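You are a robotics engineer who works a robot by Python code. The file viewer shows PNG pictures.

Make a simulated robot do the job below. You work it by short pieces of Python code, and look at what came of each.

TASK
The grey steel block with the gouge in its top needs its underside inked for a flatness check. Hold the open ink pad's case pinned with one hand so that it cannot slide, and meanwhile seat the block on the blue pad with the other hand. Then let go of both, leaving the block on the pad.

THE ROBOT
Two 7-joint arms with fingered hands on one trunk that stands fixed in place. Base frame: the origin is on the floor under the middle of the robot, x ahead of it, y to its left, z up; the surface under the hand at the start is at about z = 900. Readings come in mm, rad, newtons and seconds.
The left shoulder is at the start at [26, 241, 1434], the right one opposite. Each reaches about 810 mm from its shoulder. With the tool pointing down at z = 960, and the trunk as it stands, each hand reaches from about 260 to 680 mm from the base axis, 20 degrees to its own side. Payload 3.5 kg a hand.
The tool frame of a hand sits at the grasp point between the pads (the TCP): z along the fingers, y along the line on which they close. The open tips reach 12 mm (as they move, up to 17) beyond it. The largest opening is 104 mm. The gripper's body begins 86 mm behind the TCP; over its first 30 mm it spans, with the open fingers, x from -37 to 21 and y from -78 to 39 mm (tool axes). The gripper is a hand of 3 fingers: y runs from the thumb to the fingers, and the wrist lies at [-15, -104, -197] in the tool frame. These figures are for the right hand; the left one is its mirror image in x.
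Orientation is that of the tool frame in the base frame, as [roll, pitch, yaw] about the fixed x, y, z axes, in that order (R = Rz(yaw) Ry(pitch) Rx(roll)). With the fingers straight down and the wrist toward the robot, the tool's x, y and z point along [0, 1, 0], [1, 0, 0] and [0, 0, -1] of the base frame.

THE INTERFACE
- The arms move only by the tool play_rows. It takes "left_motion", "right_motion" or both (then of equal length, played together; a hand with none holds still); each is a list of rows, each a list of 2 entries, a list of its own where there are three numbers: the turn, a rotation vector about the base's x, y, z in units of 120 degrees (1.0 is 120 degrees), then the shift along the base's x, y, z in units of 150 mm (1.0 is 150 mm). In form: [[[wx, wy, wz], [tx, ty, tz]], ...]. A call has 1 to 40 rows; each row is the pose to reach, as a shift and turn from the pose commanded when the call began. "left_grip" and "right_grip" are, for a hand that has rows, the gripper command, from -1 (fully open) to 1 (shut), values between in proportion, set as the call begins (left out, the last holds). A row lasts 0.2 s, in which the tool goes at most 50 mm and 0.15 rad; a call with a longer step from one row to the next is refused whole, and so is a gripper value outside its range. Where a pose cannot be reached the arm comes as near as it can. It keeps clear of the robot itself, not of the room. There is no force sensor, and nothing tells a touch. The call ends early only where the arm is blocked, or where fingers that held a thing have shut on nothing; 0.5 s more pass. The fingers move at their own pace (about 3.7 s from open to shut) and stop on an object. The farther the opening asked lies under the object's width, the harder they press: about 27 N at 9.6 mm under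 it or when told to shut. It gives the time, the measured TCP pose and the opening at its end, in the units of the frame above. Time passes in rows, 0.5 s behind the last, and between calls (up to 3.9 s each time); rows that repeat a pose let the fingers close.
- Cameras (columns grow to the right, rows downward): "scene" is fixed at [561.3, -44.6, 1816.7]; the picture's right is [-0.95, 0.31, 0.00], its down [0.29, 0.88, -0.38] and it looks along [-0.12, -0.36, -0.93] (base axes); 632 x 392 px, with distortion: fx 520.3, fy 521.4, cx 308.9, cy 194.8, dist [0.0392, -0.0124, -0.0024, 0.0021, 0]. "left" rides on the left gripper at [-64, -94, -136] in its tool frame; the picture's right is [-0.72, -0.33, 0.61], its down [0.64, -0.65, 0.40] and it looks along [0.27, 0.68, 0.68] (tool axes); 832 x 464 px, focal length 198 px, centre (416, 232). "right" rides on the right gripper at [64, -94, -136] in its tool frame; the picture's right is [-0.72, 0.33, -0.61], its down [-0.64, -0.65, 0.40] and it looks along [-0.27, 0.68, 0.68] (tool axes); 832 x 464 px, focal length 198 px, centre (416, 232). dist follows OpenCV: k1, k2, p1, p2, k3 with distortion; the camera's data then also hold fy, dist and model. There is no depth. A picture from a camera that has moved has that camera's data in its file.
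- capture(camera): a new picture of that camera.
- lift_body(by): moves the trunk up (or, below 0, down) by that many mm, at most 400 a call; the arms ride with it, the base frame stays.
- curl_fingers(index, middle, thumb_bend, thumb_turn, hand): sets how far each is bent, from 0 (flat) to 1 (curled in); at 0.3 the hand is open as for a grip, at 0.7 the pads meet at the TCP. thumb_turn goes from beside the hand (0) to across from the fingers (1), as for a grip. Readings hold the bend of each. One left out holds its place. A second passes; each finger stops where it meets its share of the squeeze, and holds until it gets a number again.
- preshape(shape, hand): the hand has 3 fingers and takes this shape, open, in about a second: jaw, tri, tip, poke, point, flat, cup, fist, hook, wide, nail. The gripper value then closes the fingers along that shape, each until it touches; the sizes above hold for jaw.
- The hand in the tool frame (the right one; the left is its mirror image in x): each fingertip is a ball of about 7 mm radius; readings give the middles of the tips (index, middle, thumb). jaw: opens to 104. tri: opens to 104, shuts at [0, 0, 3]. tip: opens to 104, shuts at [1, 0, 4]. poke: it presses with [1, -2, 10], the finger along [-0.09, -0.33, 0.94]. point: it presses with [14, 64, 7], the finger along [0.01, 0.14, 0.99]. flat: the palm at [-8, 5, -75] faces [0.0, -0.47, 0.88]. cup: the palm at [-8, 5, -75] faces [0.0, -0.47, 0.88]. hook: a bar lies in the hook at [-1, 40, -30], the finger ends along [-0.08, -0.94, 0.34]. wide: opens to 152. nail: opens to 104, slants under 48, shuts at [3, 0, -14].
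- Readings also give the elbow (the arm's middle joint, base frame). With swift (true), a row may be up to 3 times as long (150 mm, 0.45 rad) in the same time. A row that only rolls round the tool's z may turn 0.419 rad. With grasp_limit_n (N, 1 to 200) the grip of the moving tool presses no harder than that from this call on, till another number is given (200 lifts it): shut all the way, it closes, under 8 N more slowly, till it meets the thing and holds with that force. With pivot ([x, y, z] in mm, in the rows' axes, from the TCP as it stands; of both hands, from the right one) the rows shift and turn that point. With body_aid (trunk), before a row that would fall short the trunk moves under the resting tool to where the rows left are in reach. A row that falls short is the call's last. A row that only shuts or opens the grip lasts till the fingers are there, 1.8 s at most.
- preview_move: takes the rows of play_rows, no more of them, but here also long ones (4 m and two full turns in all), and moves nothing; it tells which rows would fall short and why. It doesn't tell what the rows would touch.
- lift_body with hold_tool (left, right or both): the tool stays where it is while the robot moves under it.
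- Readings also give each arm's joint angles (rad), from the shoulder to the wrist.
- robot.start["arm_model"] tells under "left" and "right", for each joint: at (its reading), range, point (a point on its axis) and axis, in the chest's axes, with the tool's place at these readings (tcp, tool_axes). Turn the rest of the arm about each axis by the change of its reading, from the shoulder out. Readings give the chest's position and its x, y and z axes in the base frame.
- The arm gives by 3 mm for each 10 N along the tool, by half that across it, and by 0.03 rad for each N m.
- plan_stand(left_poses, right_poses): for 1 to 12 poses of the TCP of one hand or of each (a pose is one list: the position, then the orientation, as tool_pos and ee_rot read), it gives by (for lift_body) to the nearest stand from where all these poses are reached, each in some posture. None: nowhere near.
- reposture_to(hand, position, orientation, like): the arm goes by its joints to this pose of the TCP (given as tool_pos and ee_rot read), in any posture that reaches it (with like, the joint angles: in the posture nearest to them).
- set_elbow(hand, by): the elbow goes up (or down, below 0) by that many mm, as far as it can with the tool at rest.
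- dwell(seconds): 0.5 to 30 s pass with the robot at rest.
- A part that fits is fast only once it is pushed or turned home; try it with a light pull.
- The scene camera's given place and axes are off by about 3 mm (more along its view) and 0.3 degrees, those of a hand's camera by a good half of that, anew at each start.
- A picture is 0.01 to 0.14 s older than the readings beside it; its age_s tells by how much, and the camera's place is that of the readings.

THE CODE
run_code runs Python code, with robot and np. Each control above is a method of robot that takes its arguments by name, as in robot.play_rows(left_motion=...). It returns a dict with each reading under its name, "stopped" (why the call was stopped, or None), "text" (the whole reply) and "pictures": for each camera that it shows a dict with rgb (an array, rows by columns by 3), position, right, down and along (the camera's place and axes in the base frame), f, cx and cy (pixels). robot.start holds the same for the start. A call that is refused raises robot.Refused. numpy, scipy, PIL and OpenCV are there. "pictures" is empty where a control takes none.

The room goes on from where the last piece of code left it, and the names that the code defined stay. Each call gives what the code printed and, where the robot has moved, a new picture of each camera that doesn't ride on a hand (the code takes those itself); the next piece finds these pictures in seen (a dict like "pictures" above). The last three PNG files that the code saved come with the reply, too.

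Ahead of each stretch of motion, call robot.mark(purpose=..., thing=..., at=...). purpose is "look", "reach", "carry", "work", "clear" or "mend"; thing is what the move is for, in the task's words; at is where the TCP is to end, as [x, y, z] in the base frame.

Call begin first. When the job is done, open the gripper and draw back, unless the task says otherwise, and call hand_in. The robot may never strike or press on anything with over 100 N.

Request:
begin()

```text
The code runs in /workdir/runs/start0.
t: 0.0
left_tool_pos: [339.8, -63.2, 1139.7]
left_ee_rot: [-3.141, 0.0, 1.571]
left_gripper_width: 103.6
left_shape: jaw
left_bend: [0.3, 0.3, 0.3, 0.97]
left_fingertips: [[-6.2, 58.2, 3.1], [10.9, 59.4, 4.3], [-0.6, -58.9, 1.8]]
left_joint angles: [0.543, -0.115, -1.103, 1.967, -0.175, -2.011, 1.025]
left_elbow: [187.8, 179.9, 1185.1]
right_tool_pos: [359.6, -404.3, 1155.8]
right_ee_rot: [-3.141, -0.001, 1.571]
right_gripper_width: 103.3
right_shape: jaw
right_bend: [0.3, 0.3, 0.3, 0.97]
right_fingertips: [[6.7, 58.2, 2.9], [-10.7, 59.2, 3.5], [-0.2, -59.2, 2.4]]
right_joint angles: [0.342, 1.754, -0.754, 2.253, 0.845, -0.672, 1.0]
right_elbow: [34.8, -541.8, 1473.1]
trunk travel left (down, up): [-528.0, 226.0]
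chest position: [5.5, -0.3, 1433.6]
chest axes: [[0.9999, -0.0002, -0.016], [0.0002, 1.0, 0.0], [0.016, 0.0, 0.9999]]
at 0 s; pictures: scene
```

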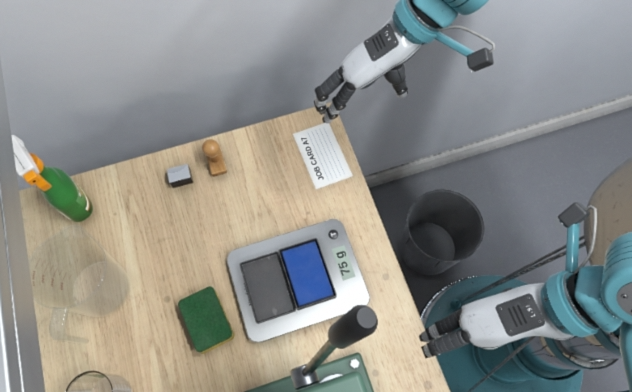

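```python
from PIL import Image
import cv2
print(robot.start.keys())
print(robot.start['arm_model'])
P={}
for c in ['scene','left','right']:
    r=robot.capture(camera=c)
    P[c]=r['pictures'][c]
    print({k:v for k,v in P[c].items() if k!='rgb'})
im=Image.fromarray(P['scene']['rgb']); im.resize((im.width*3,im.height*3),Image.LANCZOS).save('s.png')
for c in ['left','right']:
    im=Image.fromarray(P[c]['rgb']); im.resize((im.width*2,im.height*2),Image.LANCZOS).save(c+'.png')
```

```text
dict_keys(['stopped', 'text', 't', 'left_tool_pos', 'left_ee_rot', 'left_gripper_width', 'left_shape', 'left_bend', 'left_fingertips', 'left_joint angles', 'left_elbow', 'right_tool_pos', 'right_ee_rot', 'right_gripper_width', 'right_shape', 'right_bend', 'right_fingertips', 'right_joint angles', 'right_elbow', 'trunk travel left (down, up)', 'chest position', 'chest axes', 'pictures', 'arm_model'])
{'left': {'at': [0.54315, -0.11502, -1.1027, 1.96716, -0.17436, -2.0101, 1.02503], 'range': [[-1.15192, 2.96706], [-0.40143, 2.56563], [-2.56563, 2.56563], [0.03491, 2.51327], [-2.86234, 2.86234], [-2.00713, 2.00713], [-3.00197, 3.00197]], 'point': [[20.0, 173.5, 0.0], [20.0, 240.5, 0.0], [66.5, 230.1, -76.9], [184.4, 180.4, -247.3], [211.5, 98.6, -210.6], [232.1, -47.8, -92.5], [265.9, -47.8, -135.8]], 'axis': [[0.0, -1.0, 0.0], [0.8561, 0.0, 0.5169], [-0.5135, 0.1147, 0.8504], [-0.7908, -0.4481, -0.417], [-0.1092, 0.7736, -0.6242], [-0.6743, -0.5191, -0.5252], [-0.6146, 0.0001, 0.7889]], 'slides': [False, False, False, False, False, False, False], 'tcp': [339.7, -62.9, -288.0], 'tool_axes': [[0.0002, 1.0, 0.0], [0.9999, -0.0002, 0.016], [0.016, 0.0, -0.9999]]}, 'right': {'at': [0.34296, 1.75406, -0.75468, 2.25357, 0.84422, -0.67195, 0.99938], 'range': [[-1.15192, 2.96706], [-0.40143, 2.56563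], [-2.56563, 2.56563], [0.03491, 2.51327], [-2.86234, 2.86234], [-2.00713, 2.00713], [-3.00197, 3.00197]], 'point': [[20.0, -173.5, 0.0], [20.0, -240.5, 0.0], [14.5, -329.5, 15.5], [27.7, -540.7, 40.6], [109.4, -518.2, 0.8], [250.8, -419.1, -76.9], [284.6, -419.1, -120.3]], 'axis': [[0.0, -1.0, 0.0], [-0.9418, 0.0, -0.3362], [-0.0613, -0.9833, 0.1716], [0.4044, 0.1328, 0.9049], [0.7466, 0.5235, -0.4104], [0.6634, -0.5409, 0.517], [0.6146, -0.0002, -0.7889]], 'slides': [False, False, False, False, False, False, False], 'tcp': [358.4, -404.0, -272.5], 'tool_axes': [[0.0002, 1.0, -0.0001], [0.9999, -0.0002, 0.0161], [0.0161, -0.0001, -0.9999]]}}
{'position': array([ 561.3,  -44.6, 1816.7]), 'right': array([-0.95  ,  0.3122,  0.    ]), 'down': array([ 0.2894,  0.8806, -0.3752]), 'along': array([-0.1171, -0.3564, -0.9269]), 'f': 520.3, 'cx': 308.9, 'cy': 194.8, 'fy': 521.4, 'dist': array([ 0.0392, -0.0124, -0.0024,  0.0021,  0.    ]), 'model': 'radial', 'age_s': 0.064}
{'position': array([ 248.2, -128.4, 1277.3]), 'right': array([-0.3267, -0.7199, -0.6124]), 'down': array([-0.6529,  0.6404, -0.4044]), 'along': array([ 0.6834,  0.2677, -0.6793]), 'f': 198.1, 'cx': 416.0, 'cy': 232.0, 'age_s': 0.028}
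{'position': array([ 266.2, -339.6, 1291.7]), 'right': array([ 0.3272, -0.7194,  0.6127]), 'down': array([-0.6529, -0.6408, -0.4039]), 'along': array([ 0.6832, -0.2679, -0.6793]), 'f': 198.1, 'cx': 416.0, 'cy': 232.0, 'age_s': 0.019}
at 0 s; pictures: s.png, left.png, right.png
```

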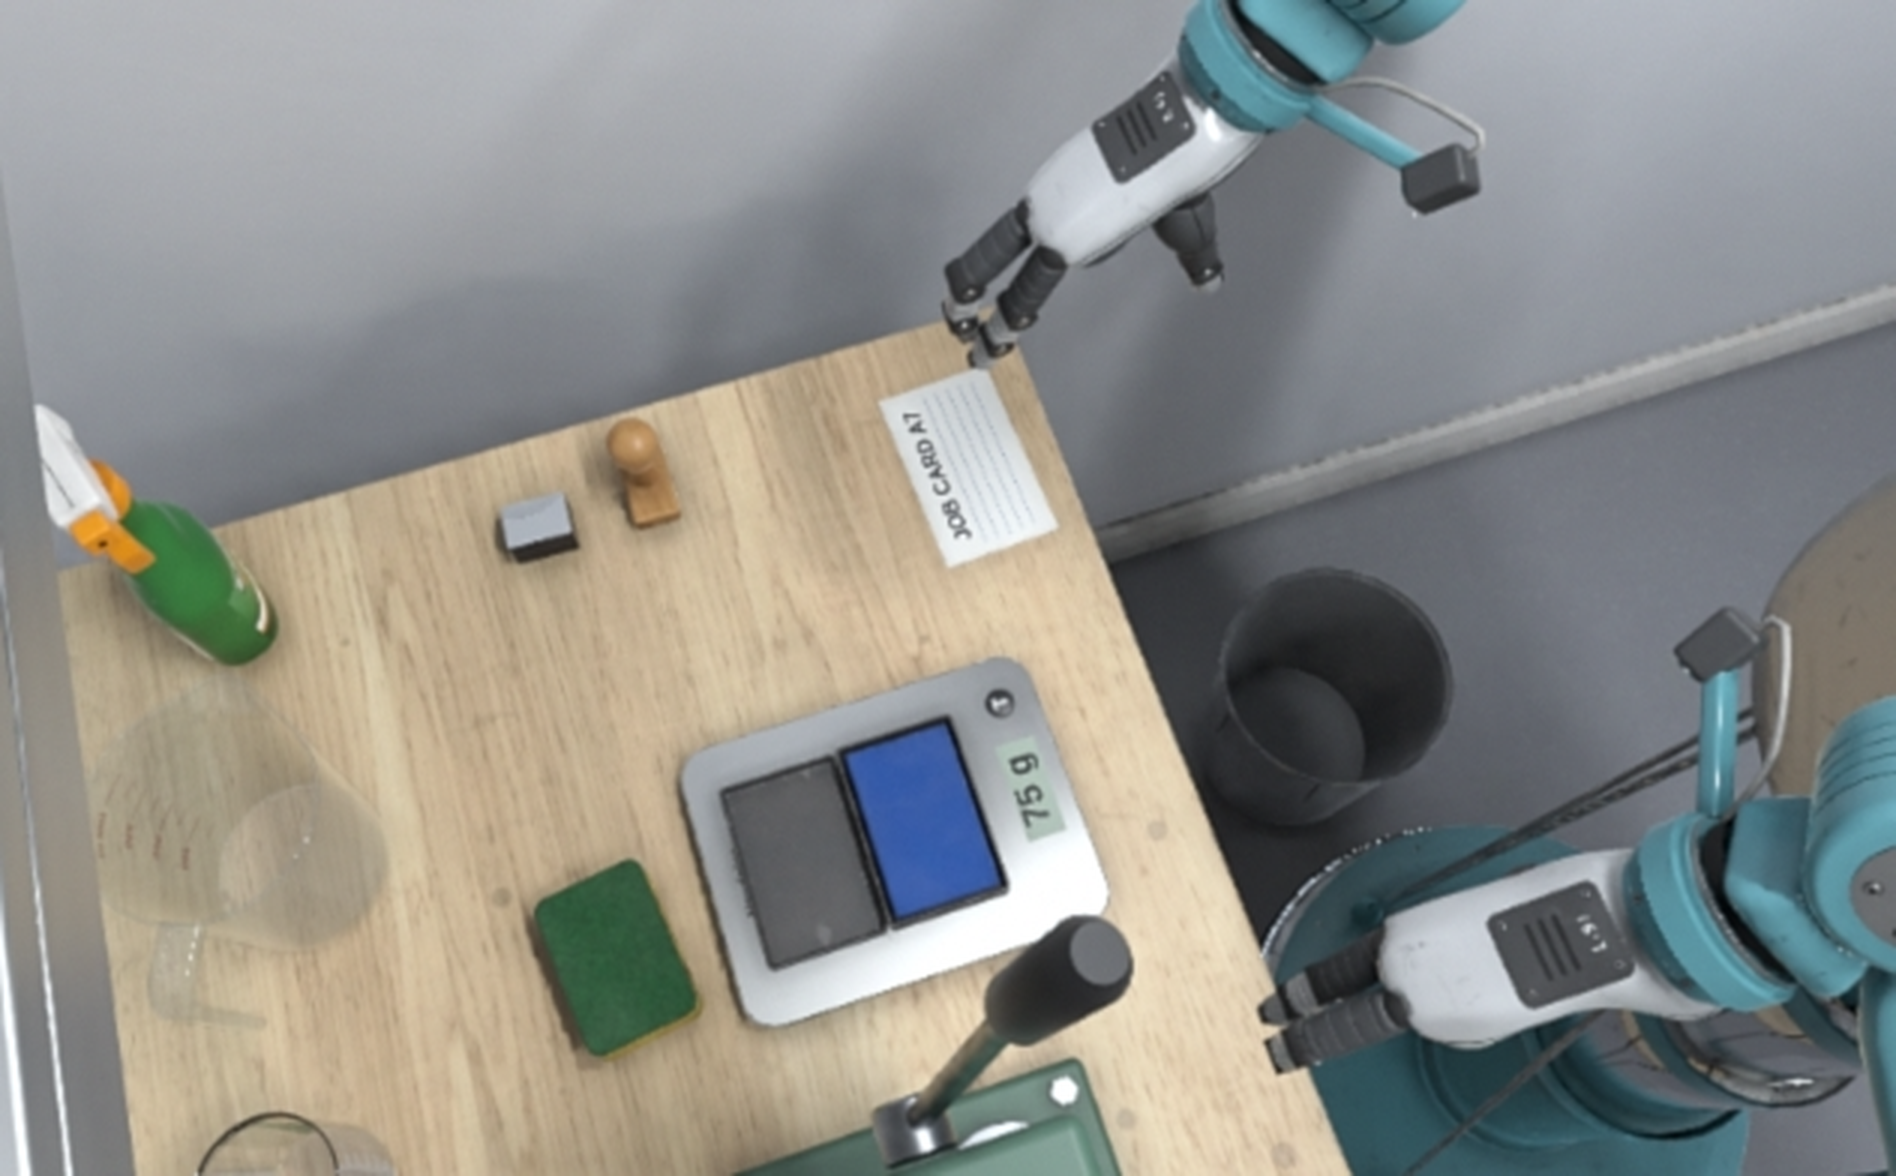

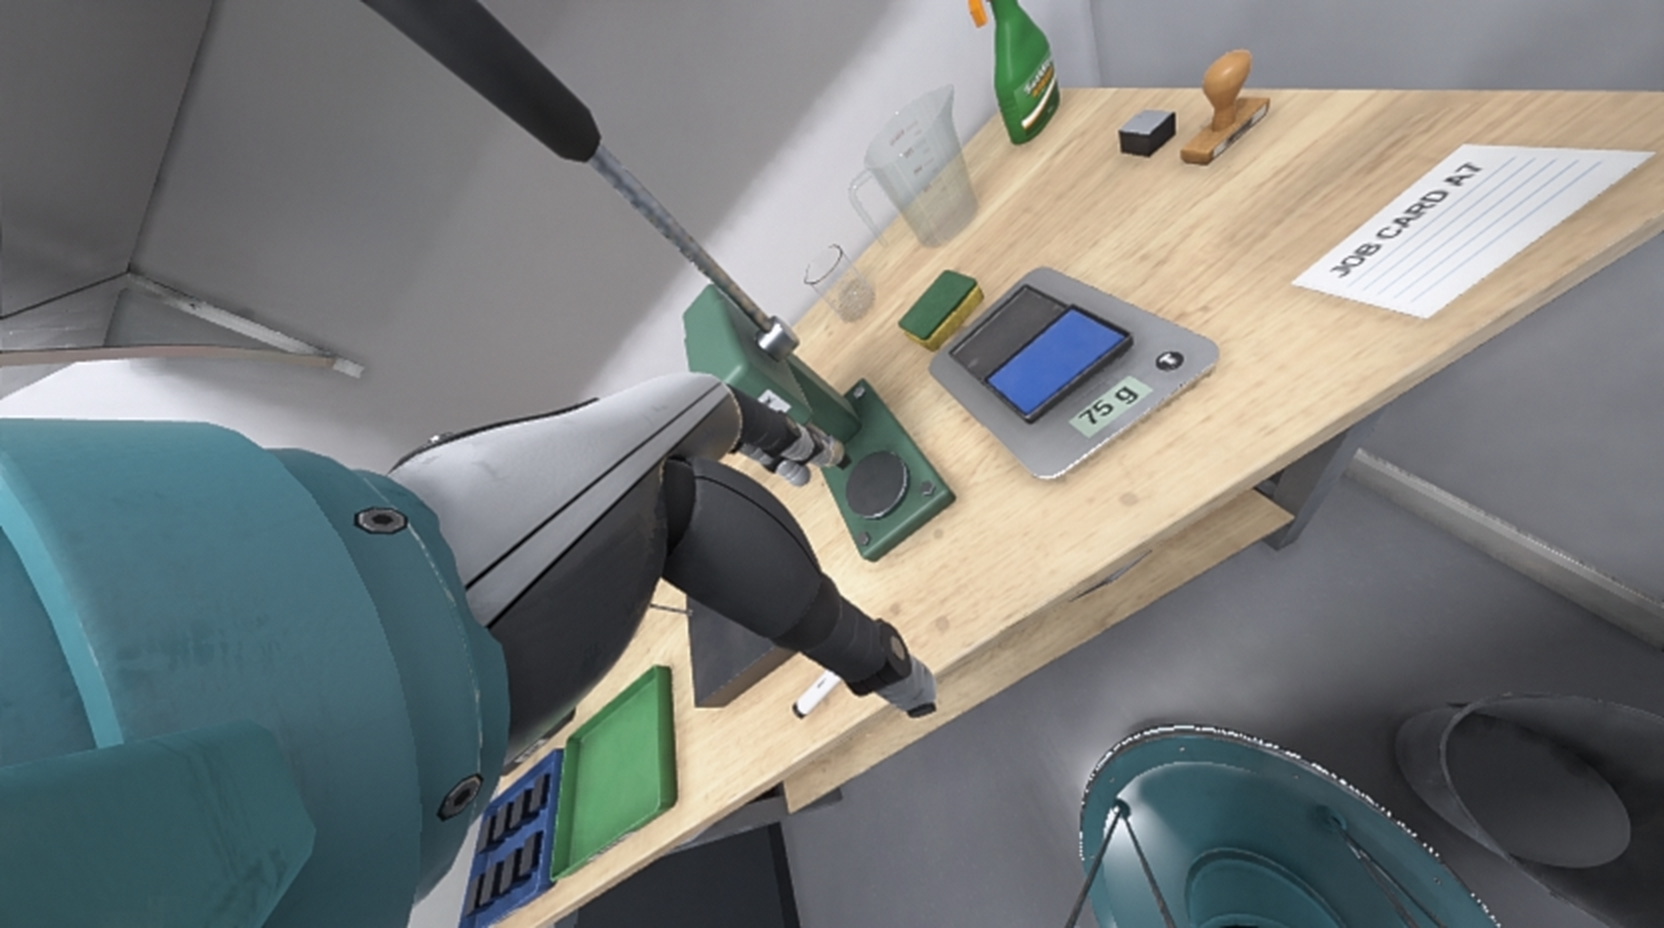

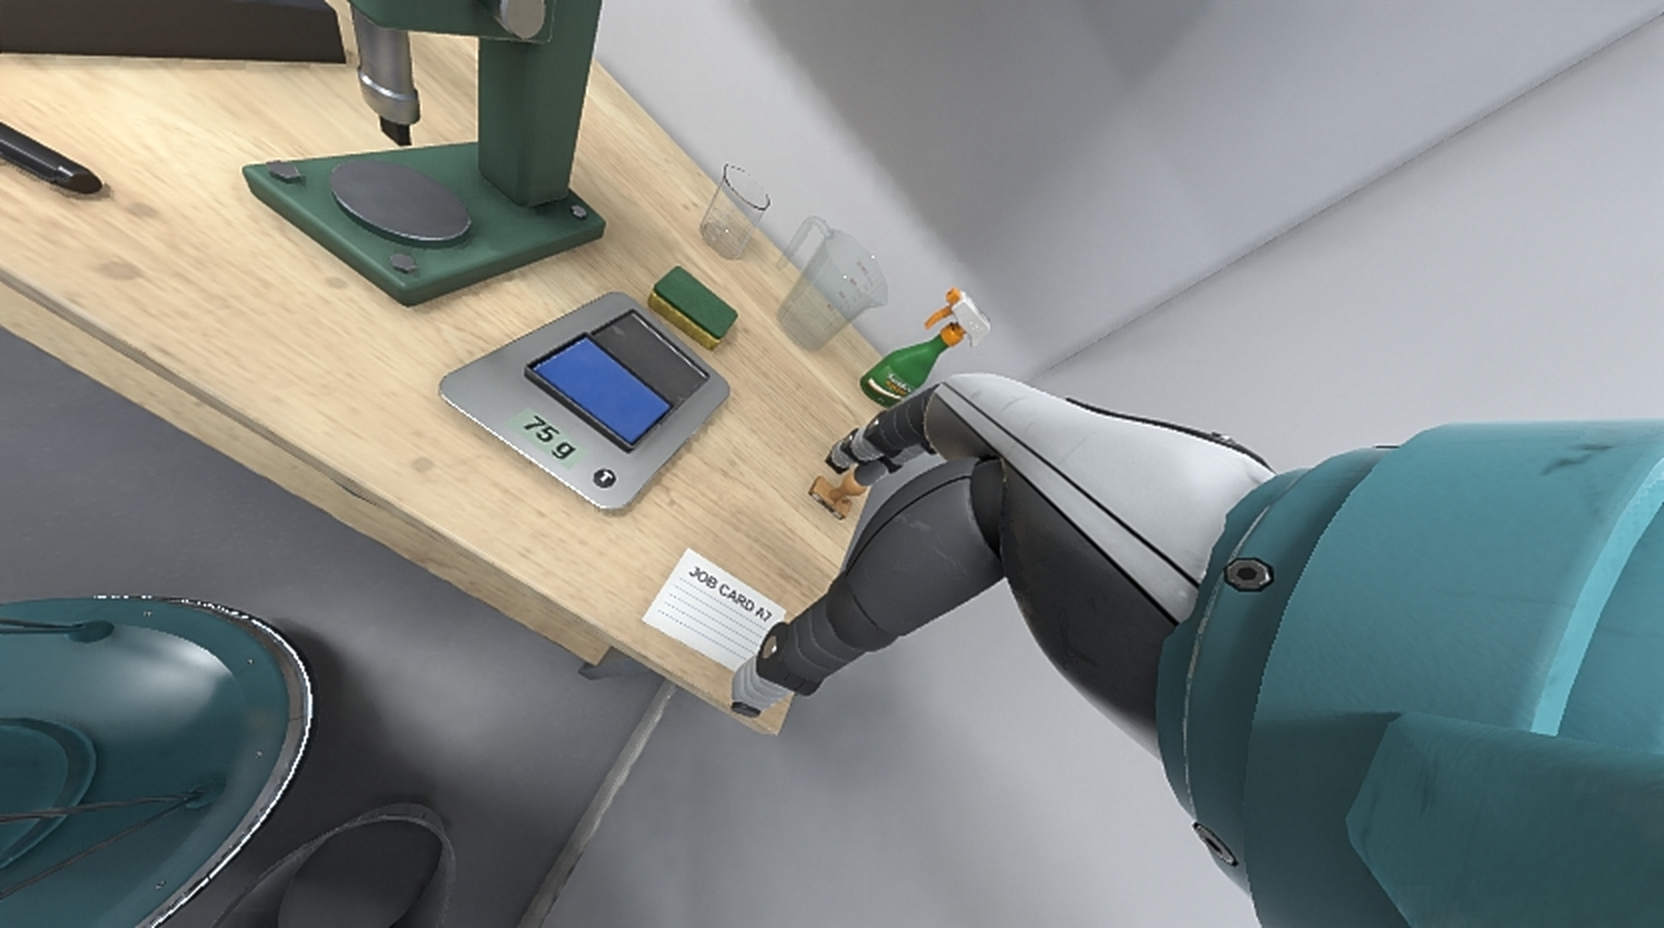

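```python
from PIL import ImageDraw
def ray(p,u,v):
    if 'dist' in p:
        K=np.array([[p['f'],0,p['cx']],[0,p['fy'],p['cy']],[0,0,1]])
        x,y=cv2.undistortPoints(np.array([[[u,v]]],float),K,np.array(p['dist']))[0,0]
    else:
        x,y=(u-p['cx'])/p['f'],(v-p['cy'])/p['f']
    d=x*np.array(p['right'])+y*np.array(p['down'])+np.array(p['along'])
    return np.array(p['position'],float),d/np.linalg.norm(d)
def onz(p,u,v,z):
    o,d=ray(p,u,v); return o+d*(z-o[2])/d[2]
def tri(*obs):
    A=np.zeros((3,3));b=np.zeros(3);rs=[]
    for p,u,v in obs:
        o,d=ray(p,u,v);M=np.eye(3)-np.outer(d,d);A+=M;b+=M@o;rs.append((M,o))
    X=np.linalg.solve(A,b)
    return X.round(1),[round(float(np.linalg.norm(M@(X-o))),1) for M,o in rs]
def proj(p,X):
    X=np.atleast_2d(np.array(X,float))-np.array(p['position'])
    c=np.stack([X@np.array(p['right']),X@np.array(p['down']),X@np.array(p['along'])],1)
    if 'dist' in p:
        K=np.array([[p['f'],0,p['cx']],[0,p['fy'],p['cy']],[0,0,1]])
        return cv2.projectPoints(c,np.zeros(3),np.zeros(3),K,np.array(p['dist']))[0][:,0]
    return np.stack([p['cx']+p['f']*c[:,0]/c[:,2],p['cy']+p['f']*c[:,1]/c[:,2]],1)
def crop(p,box,s,name,pts=None,grid=10):
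    x0,y0,x1,y1=box
    im=Image.fromarray(p['rgb'][y0:y1,x0:x1]).resize(((x1-x0)*s,(y1-y0)*s),Image.BICUBIC)
    d=ImageDraw.Draw(im)
    for x in range(-(-x0//grid)*grid,x1,grid):
        X=(x-x0+.5)*s; d.line([X,0,X,8],fill='red'); d.text((X+2,8),str(x),fill='red')
    for y in range(-(-y0//grid)*grid,y1,grid):
        Y=(y-y0+.5)*s; d.line([0,Y,8,Y],fill='red'); d.text((10,Y-5),str(y),fill='red')
    if pts is not None:
        for u,v in proj(p,pts):
            X=(u-x0+.5)*s;Y=(v-y0+.5)*s; d.ellipse([X-3,Y-3,X+3,Y+3],outline='red')
    im.save(name); return im
def avg(cam,n=6):
    ps=[robot.capture(camera=cam)['pictures'][cam] for i in range(n)]
    p=dict(ps[-1]); p['rgb']=np.mean([q['rgb'] for q in ps],0).round().astype(np.uint8); return p
for c in P: P[c]=avg(c)
crop(P['scene'],(150,125,250,200),14,'a.png')
crop(P['left'],(545,15,645,90),14,'b.png')
crop(P['scene'],(215,205,395,392),7,'c.png')
print(robot.capture(camera='scene')['t'])
```

```text
Traceback (most recent call last):
  File "code2", line 45, in <module>
    print(robot.capture(camera='scene')['t'])
          ~~~~~~~~~~~~~~~~~~~~~~~~~~~~~^^^^^
KeyError: 't'
at 0 s; pictures: a.png, b.png, c.png
```

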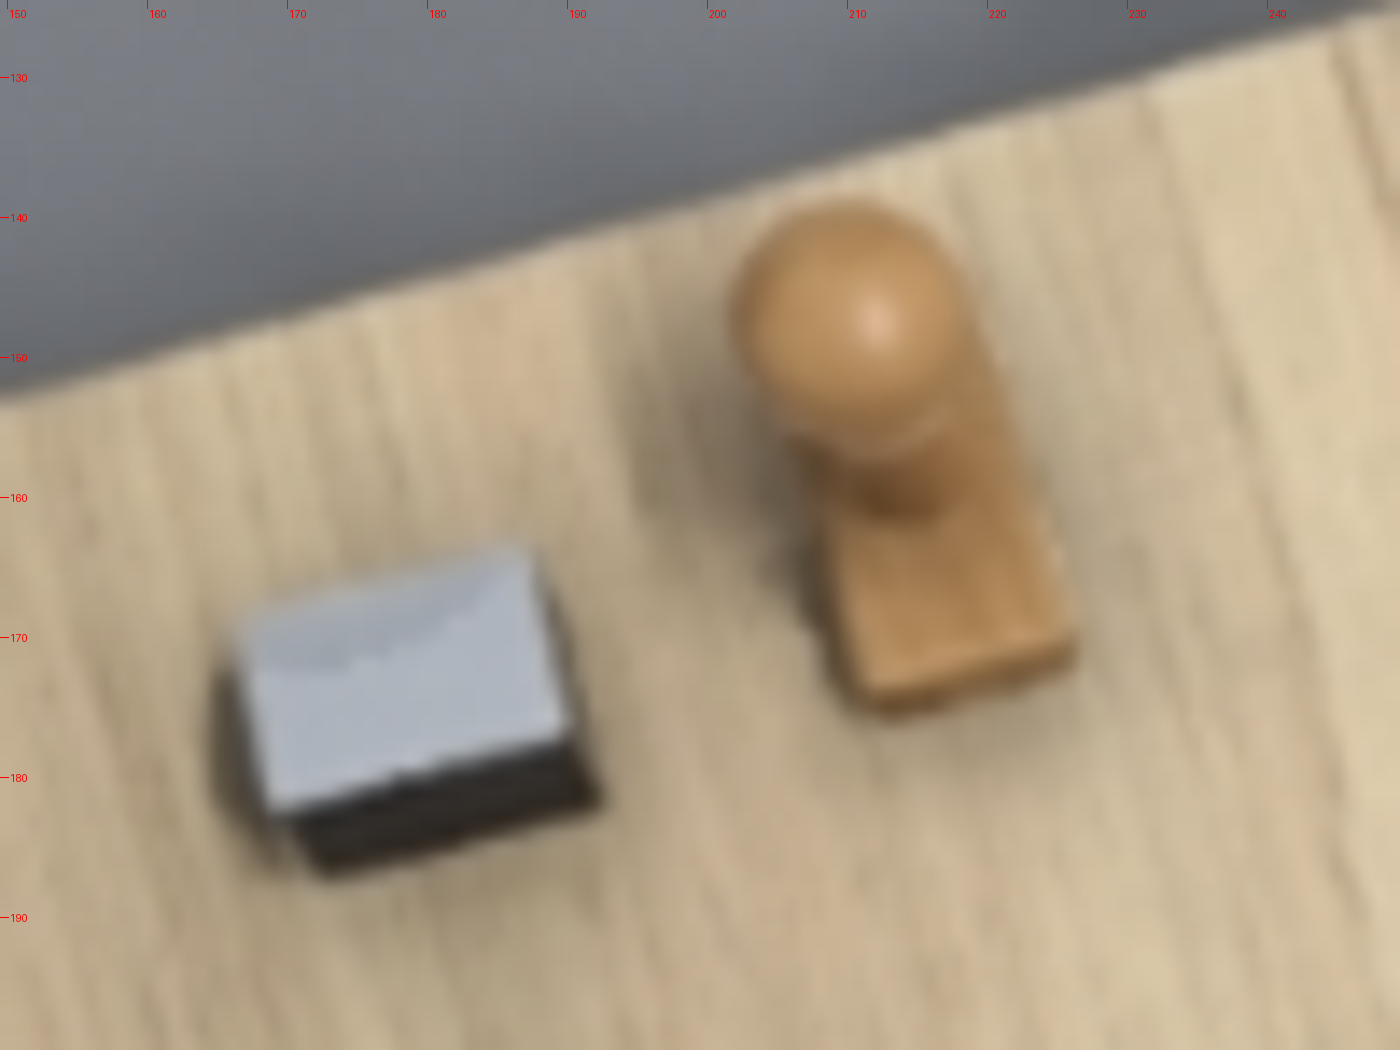

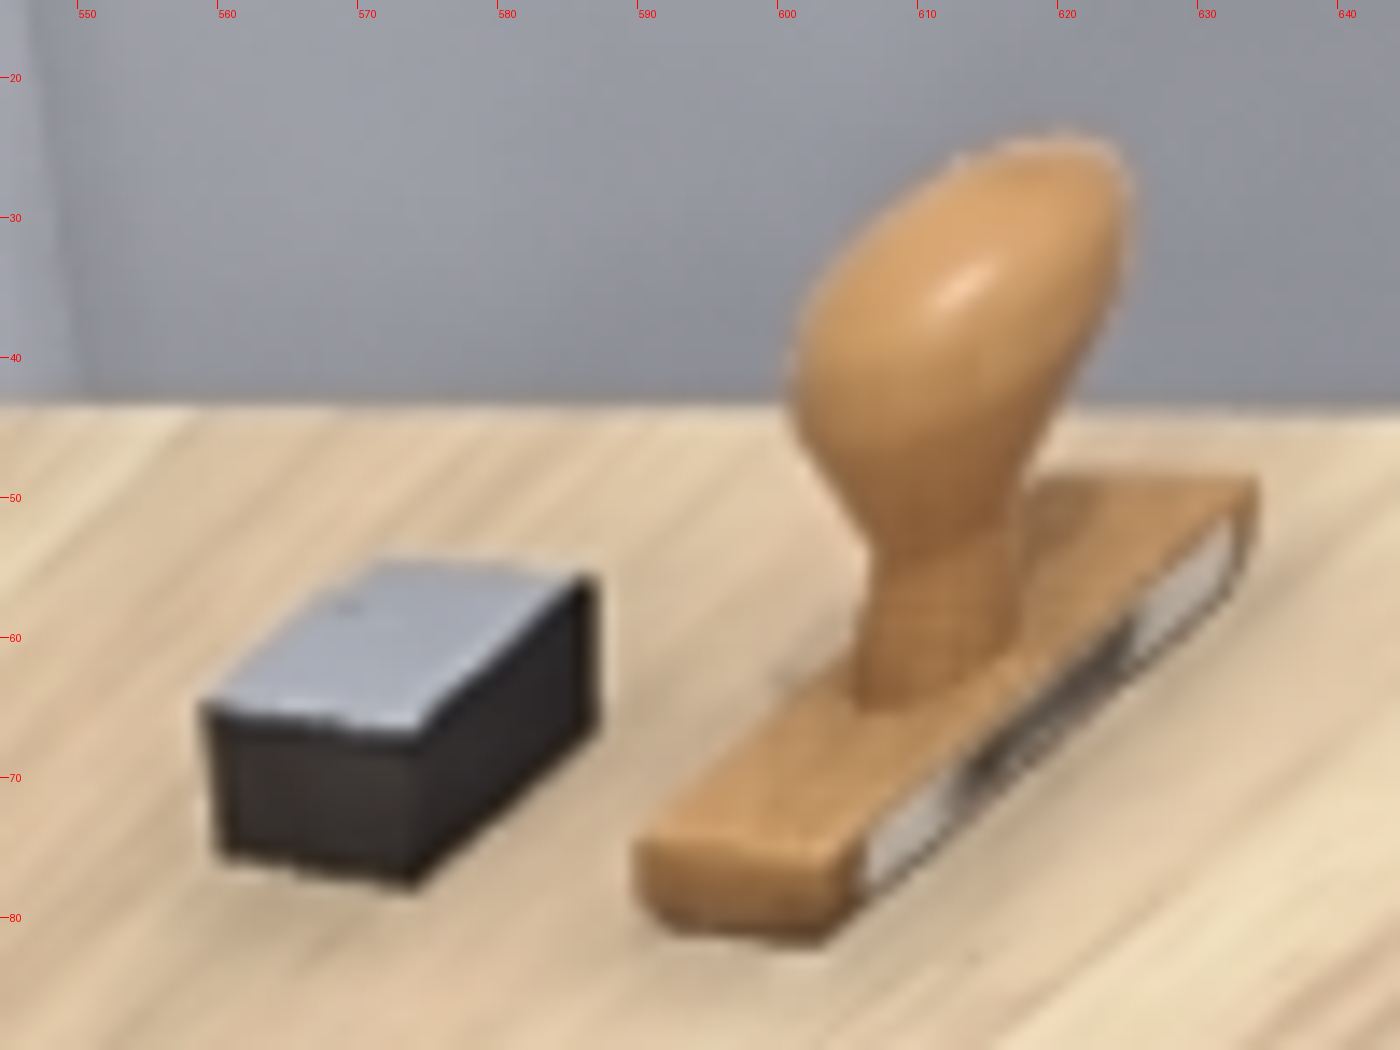

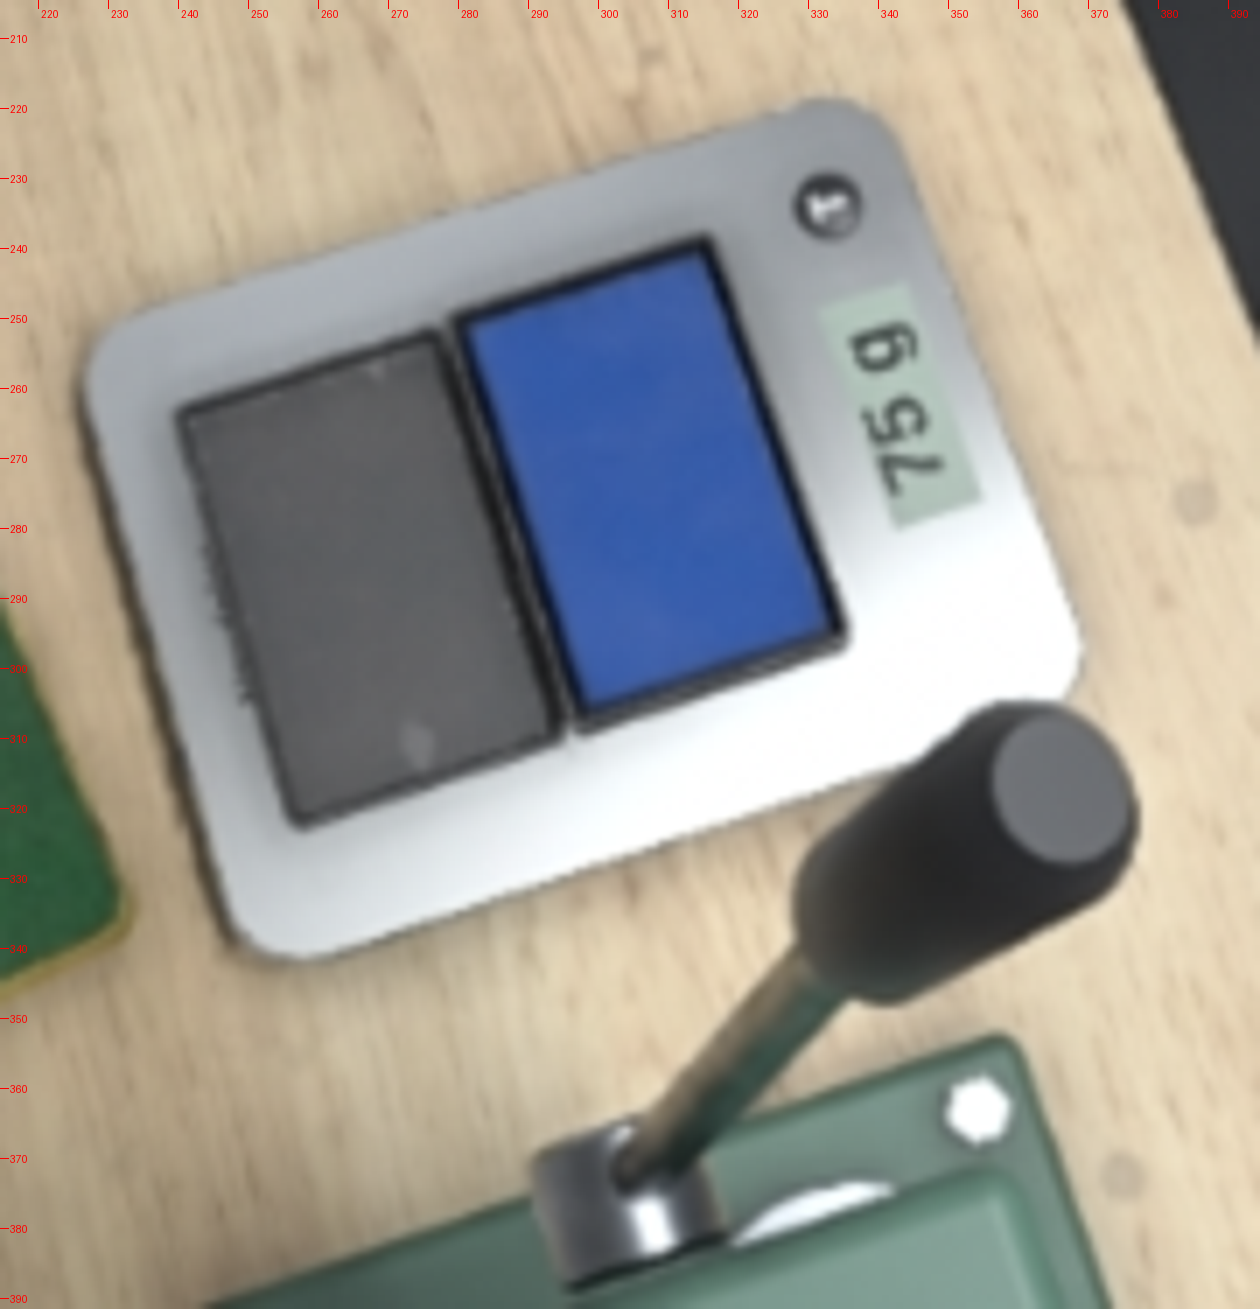

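```python
crop(P['left'],(455,120,620,250),9,'a.png')
crop(P['right'],(210,135,375,265),9,'b.png')
crop(P['left'],(170,0,490,290),4,'c.png',grid=20)
```

```text
at 0 s; pictures: a.png, b.png, c.png
```

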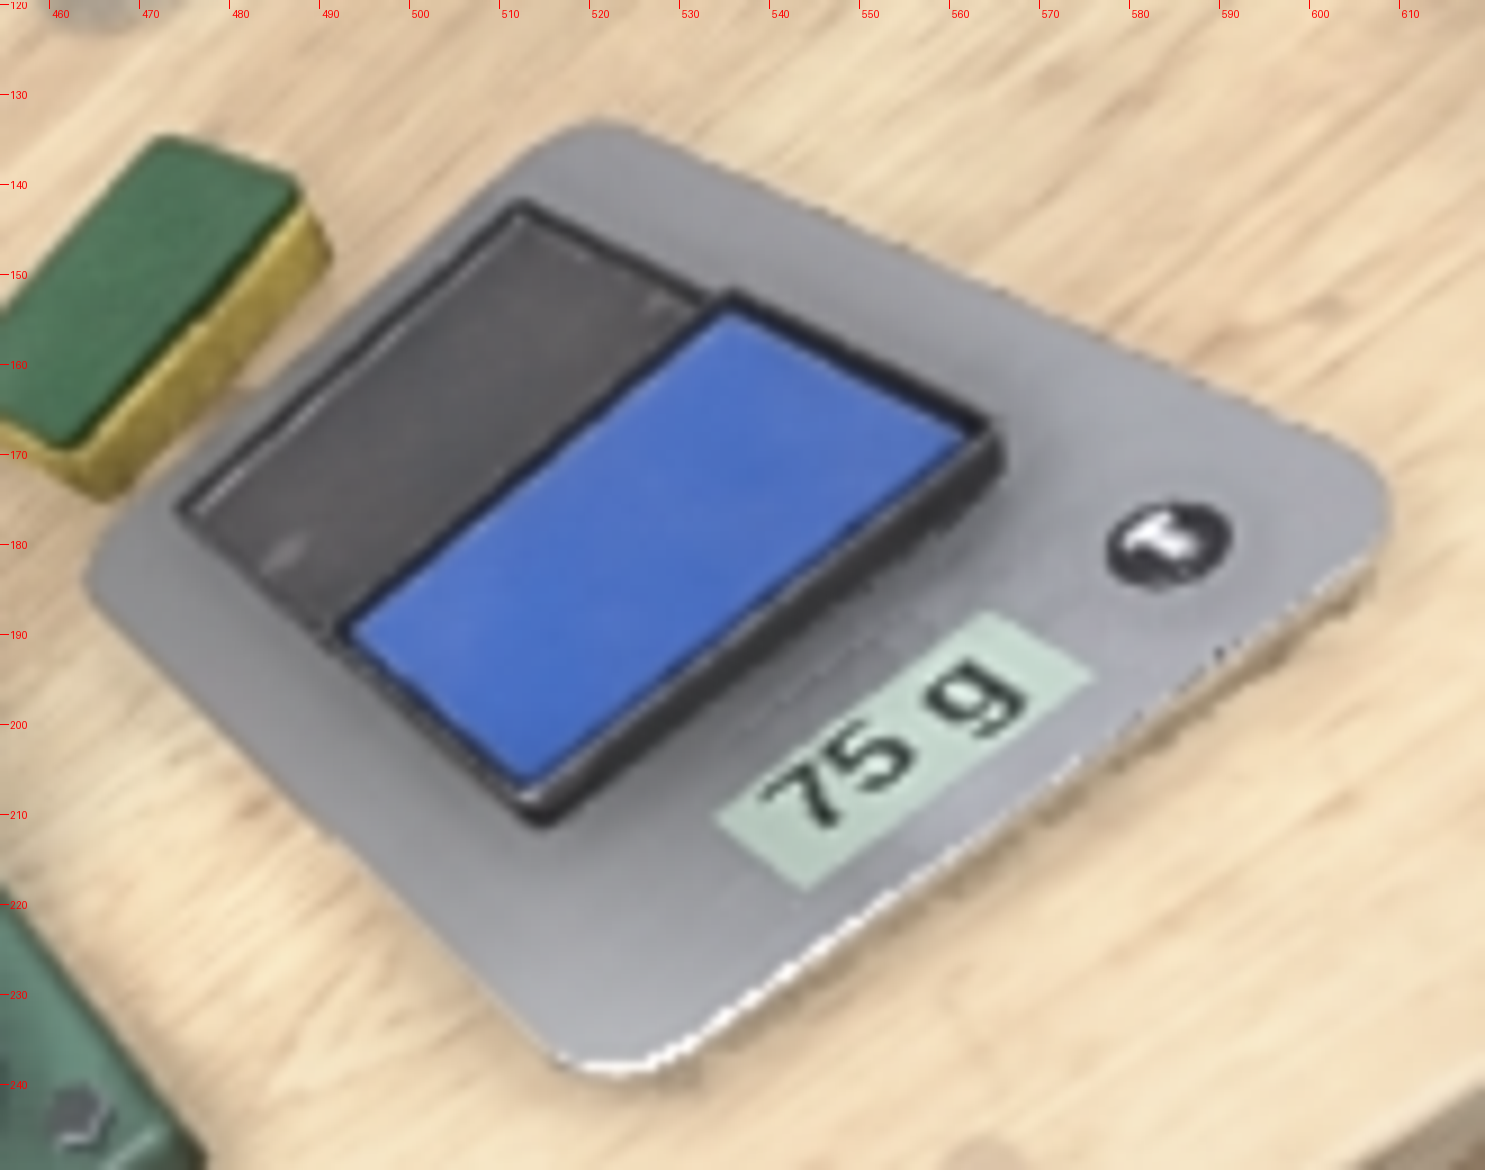

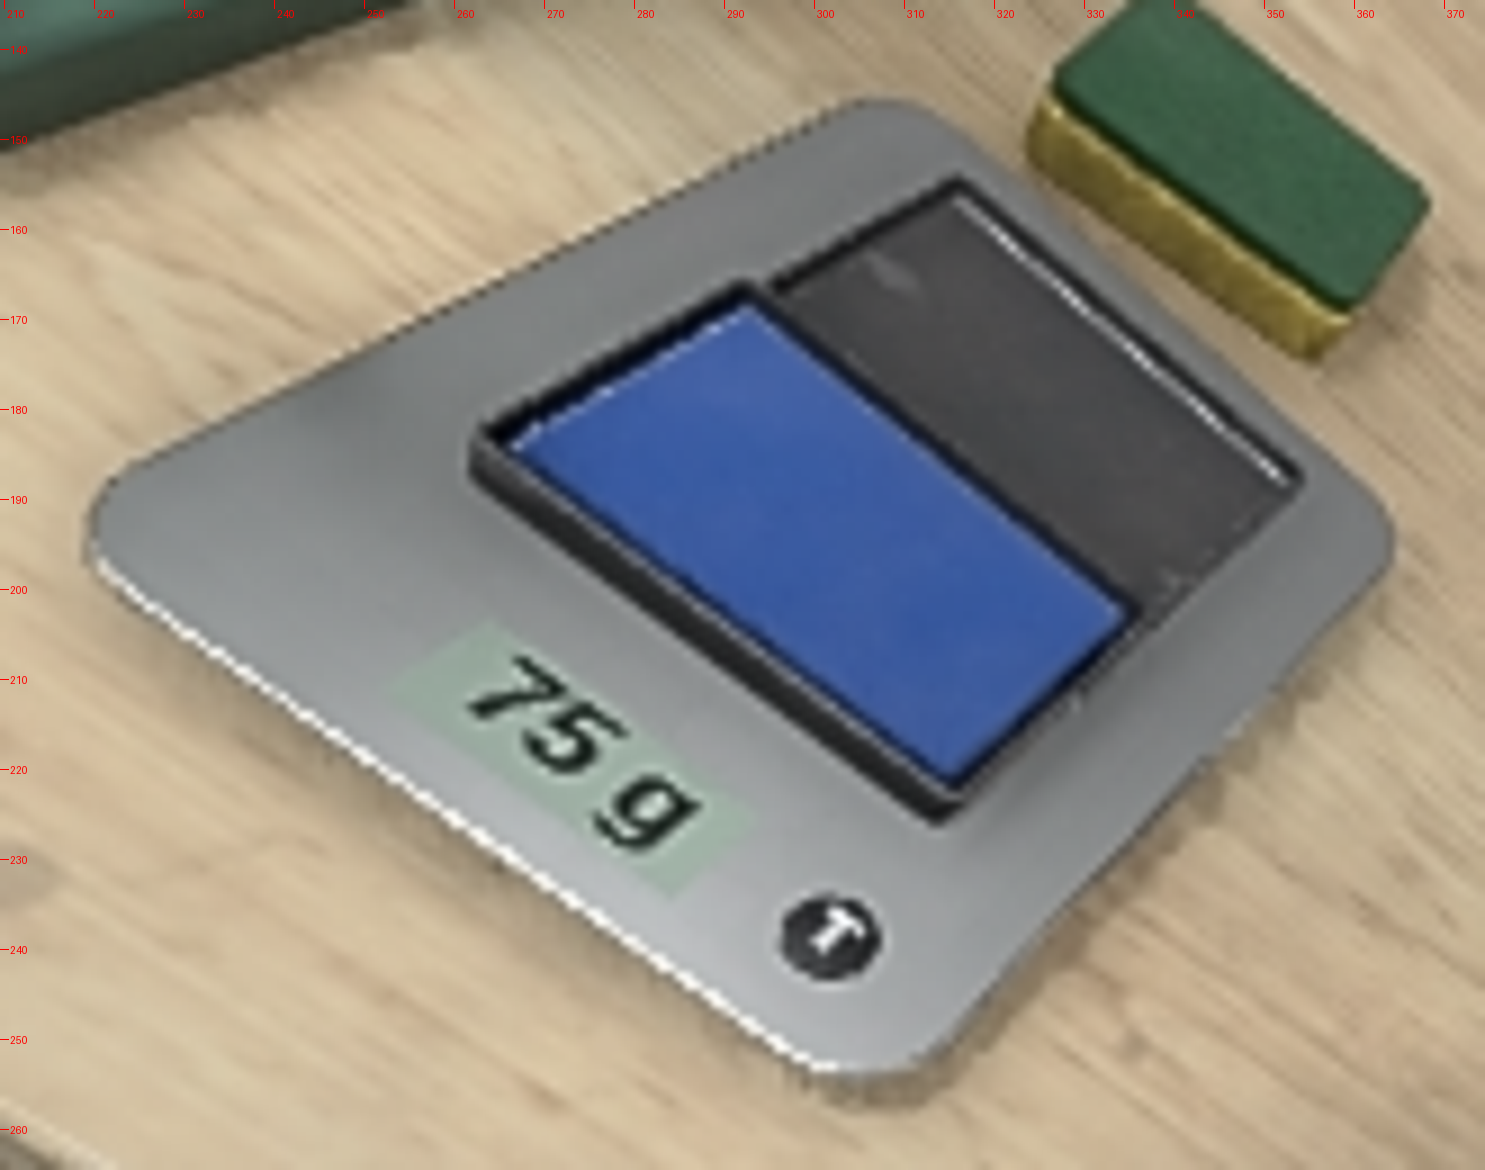

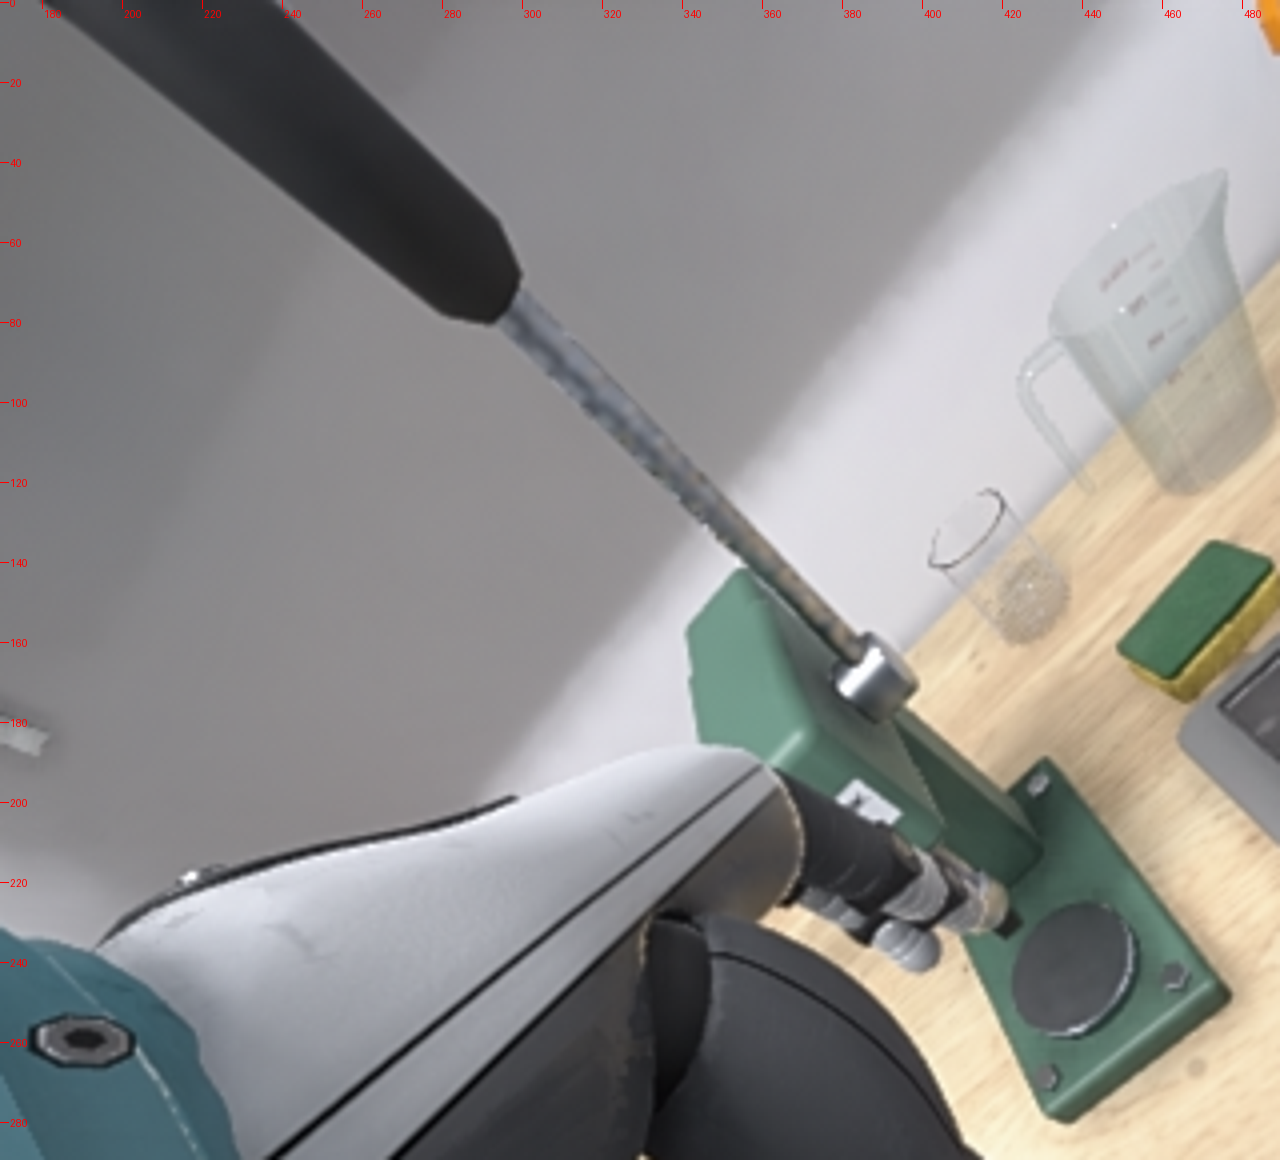

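```python
S,L,R=P['scene'],P['left'],P['right']
def cs(x,y): return (S,215+x/7-.5,205+y/7-.5)
def cl(x,y): return (L,455+x/9-.5,120+y/9-.5)
def cr(x,y): return (R,210+x/9-.5,135+y/9-.5)
def cl2(x,y): return (L,170+x/4-.5,y/4-.5)
def bs(x,y): return (S,150+x/14-.5,125+y/14-.5)
def bl(x,y): return (L,545+x/14-.5,15+y/14-.5)
F={
'case near right':[cs(711,233),cl(997,420),cr(950,805)],
'case near left':[cs(848,635),cl(527,805),cr(472,432)],
'case far right':[cs(452,314),cl(730,287),cr(1145,607)],
'case far left':[cs(578,722),cl(333,630),cr(745,280)],
'blue near right':[cs(700,252),cl(968,435)],
'blue far right':[cs(470,326),cl(733,312),cr(1127,610)],
'blue far left':[cs(588,707),cl(350,630),cr(747,305)],
'lid far right':[cs(174,410),cl(520,198),cr(1305,477)],
'lid far left':[cs(295,828),cl(174,510),cr(958,174)],
'lid spot':[cs(417,745),cl(285,553),cr(890,272)],
'lid spot2':[cs(376,372),cl(657,303),cr(1173,580)],
'T':[cs(828,206),cl(1168,543),cr(831,936)],
'disp1':[cs(906,283),cl(1097,677),cr(677,897)],
'disp2':[cs(983,500),cl(806,891),cr(388,692)],
'disp3':[cs(897,529),cl(712,820),cr(482,622)],
'disp4':[cs(820,309),cl(988,609),cr(757,818)],
'blk top far left':[bs(270,812),bl(200,705)],
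'blk top near left':[bs(570,733),bl(418,730)],
'blk top near right':[bs(527,540),bl(592,570)],
'blk top far right':[bs(235,615),bl(380,558)],
'blk bot near left':[bs(605,805),bl(415,890)],
'blk bot far left':[bs(320,882),bl(220,858)],
'stamp ball':[bs(848,318),bl(965,310)],
'stamp near left top':[bs(1072,635),bl(835,850)],
'stamp far left top':[bs(868,692),bl(635,842)],
'lever hub':[cs(630,1168),cl2(853,655)],
'lever grip start':[cs(835,955),cl2(505,300)],
'bolt':[cs(978,1108),cl2(1175,975),(R,403/2,262/2)],
'head corner':[cs(1005,1185),cl2(803,735)],
'card1':[(S,880/3-.33,402/3-.33),(L,1465/2,144/2)],
'card2':[(S,950/3-.33,566/3-.33),(L,1293/2,284/2),(R,688/2,548/2)],
'card3':[(S,1058/3-.33,526/3-.33),(L,1424/2,318/2),(R,642/2,621/2)],
}
for k,v in F.items(): print(k,*tri(*v))
h=tri(*F['lever hub'])[0]; g=tri(*F['lever grip start'])[0]
o,d=ray(*cs(1062,788))
u=(g-h)/np.linalg.norm(g-h)
t=np.linalg.lstsq(np.stack([u,-d],1),o-h,rcond=None)[0]; print('lever end',h+u*t[0],o+d*t[1])
for uv in [(20,192),(330,103),(448,390)]: print(onz(S,*uv,900))
```

```text
case near right [ 464.5 -295.3  940.8] [4.7, 4.5, 2.6]
case near left [ 464.3 -189.8  940.9] [4.5, 3.9, 1.2]
case far right [ 531.8 -293.9  942.7] [5.6, 3.8, 2.6]
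case far left [ 532.1 -190.4  941.2] [4.4, 3.4, 1.8]
blue near right [ 469.2 -292.3  939.2] [4.5, 4.5]
blue far right [ 528.7 -291.   940.3] [4.9, 3.7, 1.6]
blue far left [ 529.1 -193.4  939.6] [4.2, 4.1, 2.0]
lid far right [ 604.5 -295.1  933. ] [5.3, 4.0, 2.5]
lid far left [ 603.7 -189.   933.4] [4.4, 4.0, 1.8]
lid spot [ 570.2 -199.   929.2] [4.7, 3.9, 2.3]
lid spot2 [ 554.2 -290.8  928.1] [4.6, 3.8, 1.9]
T [ 432.4 -296.7  927.2] [4.8, 4.0, 1.5]
disp1 [ 420.6 -272.   926.3] [4.4, 4.3, 0.4]
disp2 [ 420.8 -213.8  926.1] [4.2, 4.5, 0.6]
disp3 [ 443.1 -213.   926.8] [4.6, 4.6, 1.9]
disp4 [ 443.  -271.4  927.9] [4.8, 4.1, 1.7]
blk top far left [ 689.5 -483.4  933.2] [4.6, 4.6]
blk top near left [ 649.5 -482.9  932.6] [4.3, 4.3]
blk top near right [ 648.8 -511.   933. ] [5.3, 5.3]
blk top far right [ 688.4 -513.7  930.7] [5.1, 5.1]
blk bot near left [ 650.1 -482.2  908.4] [5.2, 5.2]
blk bot far left [ 689.1 -483.7  907.4] [5.0, 5.0]
stamp ball [ 598.5 -512.6  965.7] [4.6, 4.6]
stamp near left top [ 583.  -480.9  923. ] [4.2, 4.2]
stamp far left top [ 611.5 -481.   921.8] [5.1, 5.1]
lever hub [ 553.4  -80.  1139.9] [4.1, 4.1]
lever grip start [ 518.8  -92.3 1280.1] [1.7, 1.7]
bolt [471.9 -80.  941.4] [3.3, 4.0, 1.7]
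head corner [ 493.8  -57.7 1160.6] [3.0, 3.0]
card1 [ 438.5 -523.7  906.6] [4.7, 4.7]
card2 [ 430.9 -395.9  909.2] [5.5, 4.4, 1.2]
card3 [ 357.5 -400.5  908.4] [6.0, 5.3, 1.3]
lever end [ 496.29065089 -100.30187844 1371.30840306] [ 493.84247382  -95.47379773 1371.12779297]
[ 962.81947676 -572.2670849   900.        ]
[ 341.67073397 -575.24288328  900.        ]
[336.83270787   1.96913661 900.        ]
at 0 s; pictures: none, as the robot has not moved
```

```python
from scipy.spatial.transform import Rotation as Rot
def Rh(head,pitch=0,roll=0):
    # heading of tool y (deg); pitch: fingers point forward along heading; roll about tool y
    R0=np.array([[0,1,0],[1,0,0],[0,0,-1.]]).T
    return Rot.from_euler('z',head,degrees=True).as_matrix()@Rot.from_euler('y',-pitch,degrees=True).as_matrix()@R0@Rot.from_euler('y',roll,degrees=True).as_matrix()
def pose(p,Rm): return [float(x) for x in p]+[float(x) for x in Rot.from_matrix(Rm).as_euler('xyz')]
print('wall',onz(S,370,187,0),onz(S,630,108,0))
for hd,pi,ro in [(0,0,0),(0,-10,0),(-90,0,0),(-90,0,15),(90,0,0),(90,0,-15)]:
    try:
        r=robot.plan_stand(right_poses=[pose([669,-497,915],Rh(hd,pi,ro))]); print(hd,pi,ro,Rh(hd,pi,ro)[:,2].round(2),r)
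    except Exception as e: print(e)
for hd,pi,ro in [(-45,0,0),(-45,20,0),(-60,20,0),(-30,20,0)]:
    r=robot.plan_stand(left_poses=[pose([565,-210,935],Rh(hd,pi,ro))]); print(hd,pi,ro,r)
```

```text
wall [ 102.2002001  -701.07041689    0.        ] [-991.42391788 -696.15287432    0.        ]
0 0 0 [ 0.  0. -1.] {'stopped': None, 'text': 'by: -500.0', 'by': -500.0, 'pictures': {}}
0 -10 0 [-0.17  0.   -0.98] {'stopped': None, 'text': 'by: -500.0', 'by': -500.0, 'pictures': {}}
-90 0 0 [ 0.  0. -1.] {'stopped': None, 'text': 'by: -500.0', 'by': -500.0, 'pictures': {}}
-90 0 15 [ 0.26  0.   -0.97] {'stopped': None, 'text': 'by: -500.0', 'by': -500.0, 'pictures': {}}
90 0 0 [ 0.  0. -1.] {'stopped': None, 'text': 'by: None', 'by': None, 'pictures': {}}
90 0 -15 [ 0.26 -0.   -0.97] {'stopped': None, 'text': 'by: None', 'by': None, 'pictures': {}}
-45 0 0 {'stopped': None, 'text': 'by: -400.0', 'by': -400.0, 'pictures': {}}
-45 20 0 {'stopped': None, 'text': 'by: -400.0', 'by': -400.0, 'pictures': {}}
-60 20 0 {'stopped': None, 'text': 'by: -500.0', 'by': -500.0, 'pictures': {}}
-30 20 0 {'stopped': None, 'text': 'by: -400.0', 'by': -400.0, 'pictures': {}}
at 0 s; pictures: scene
```

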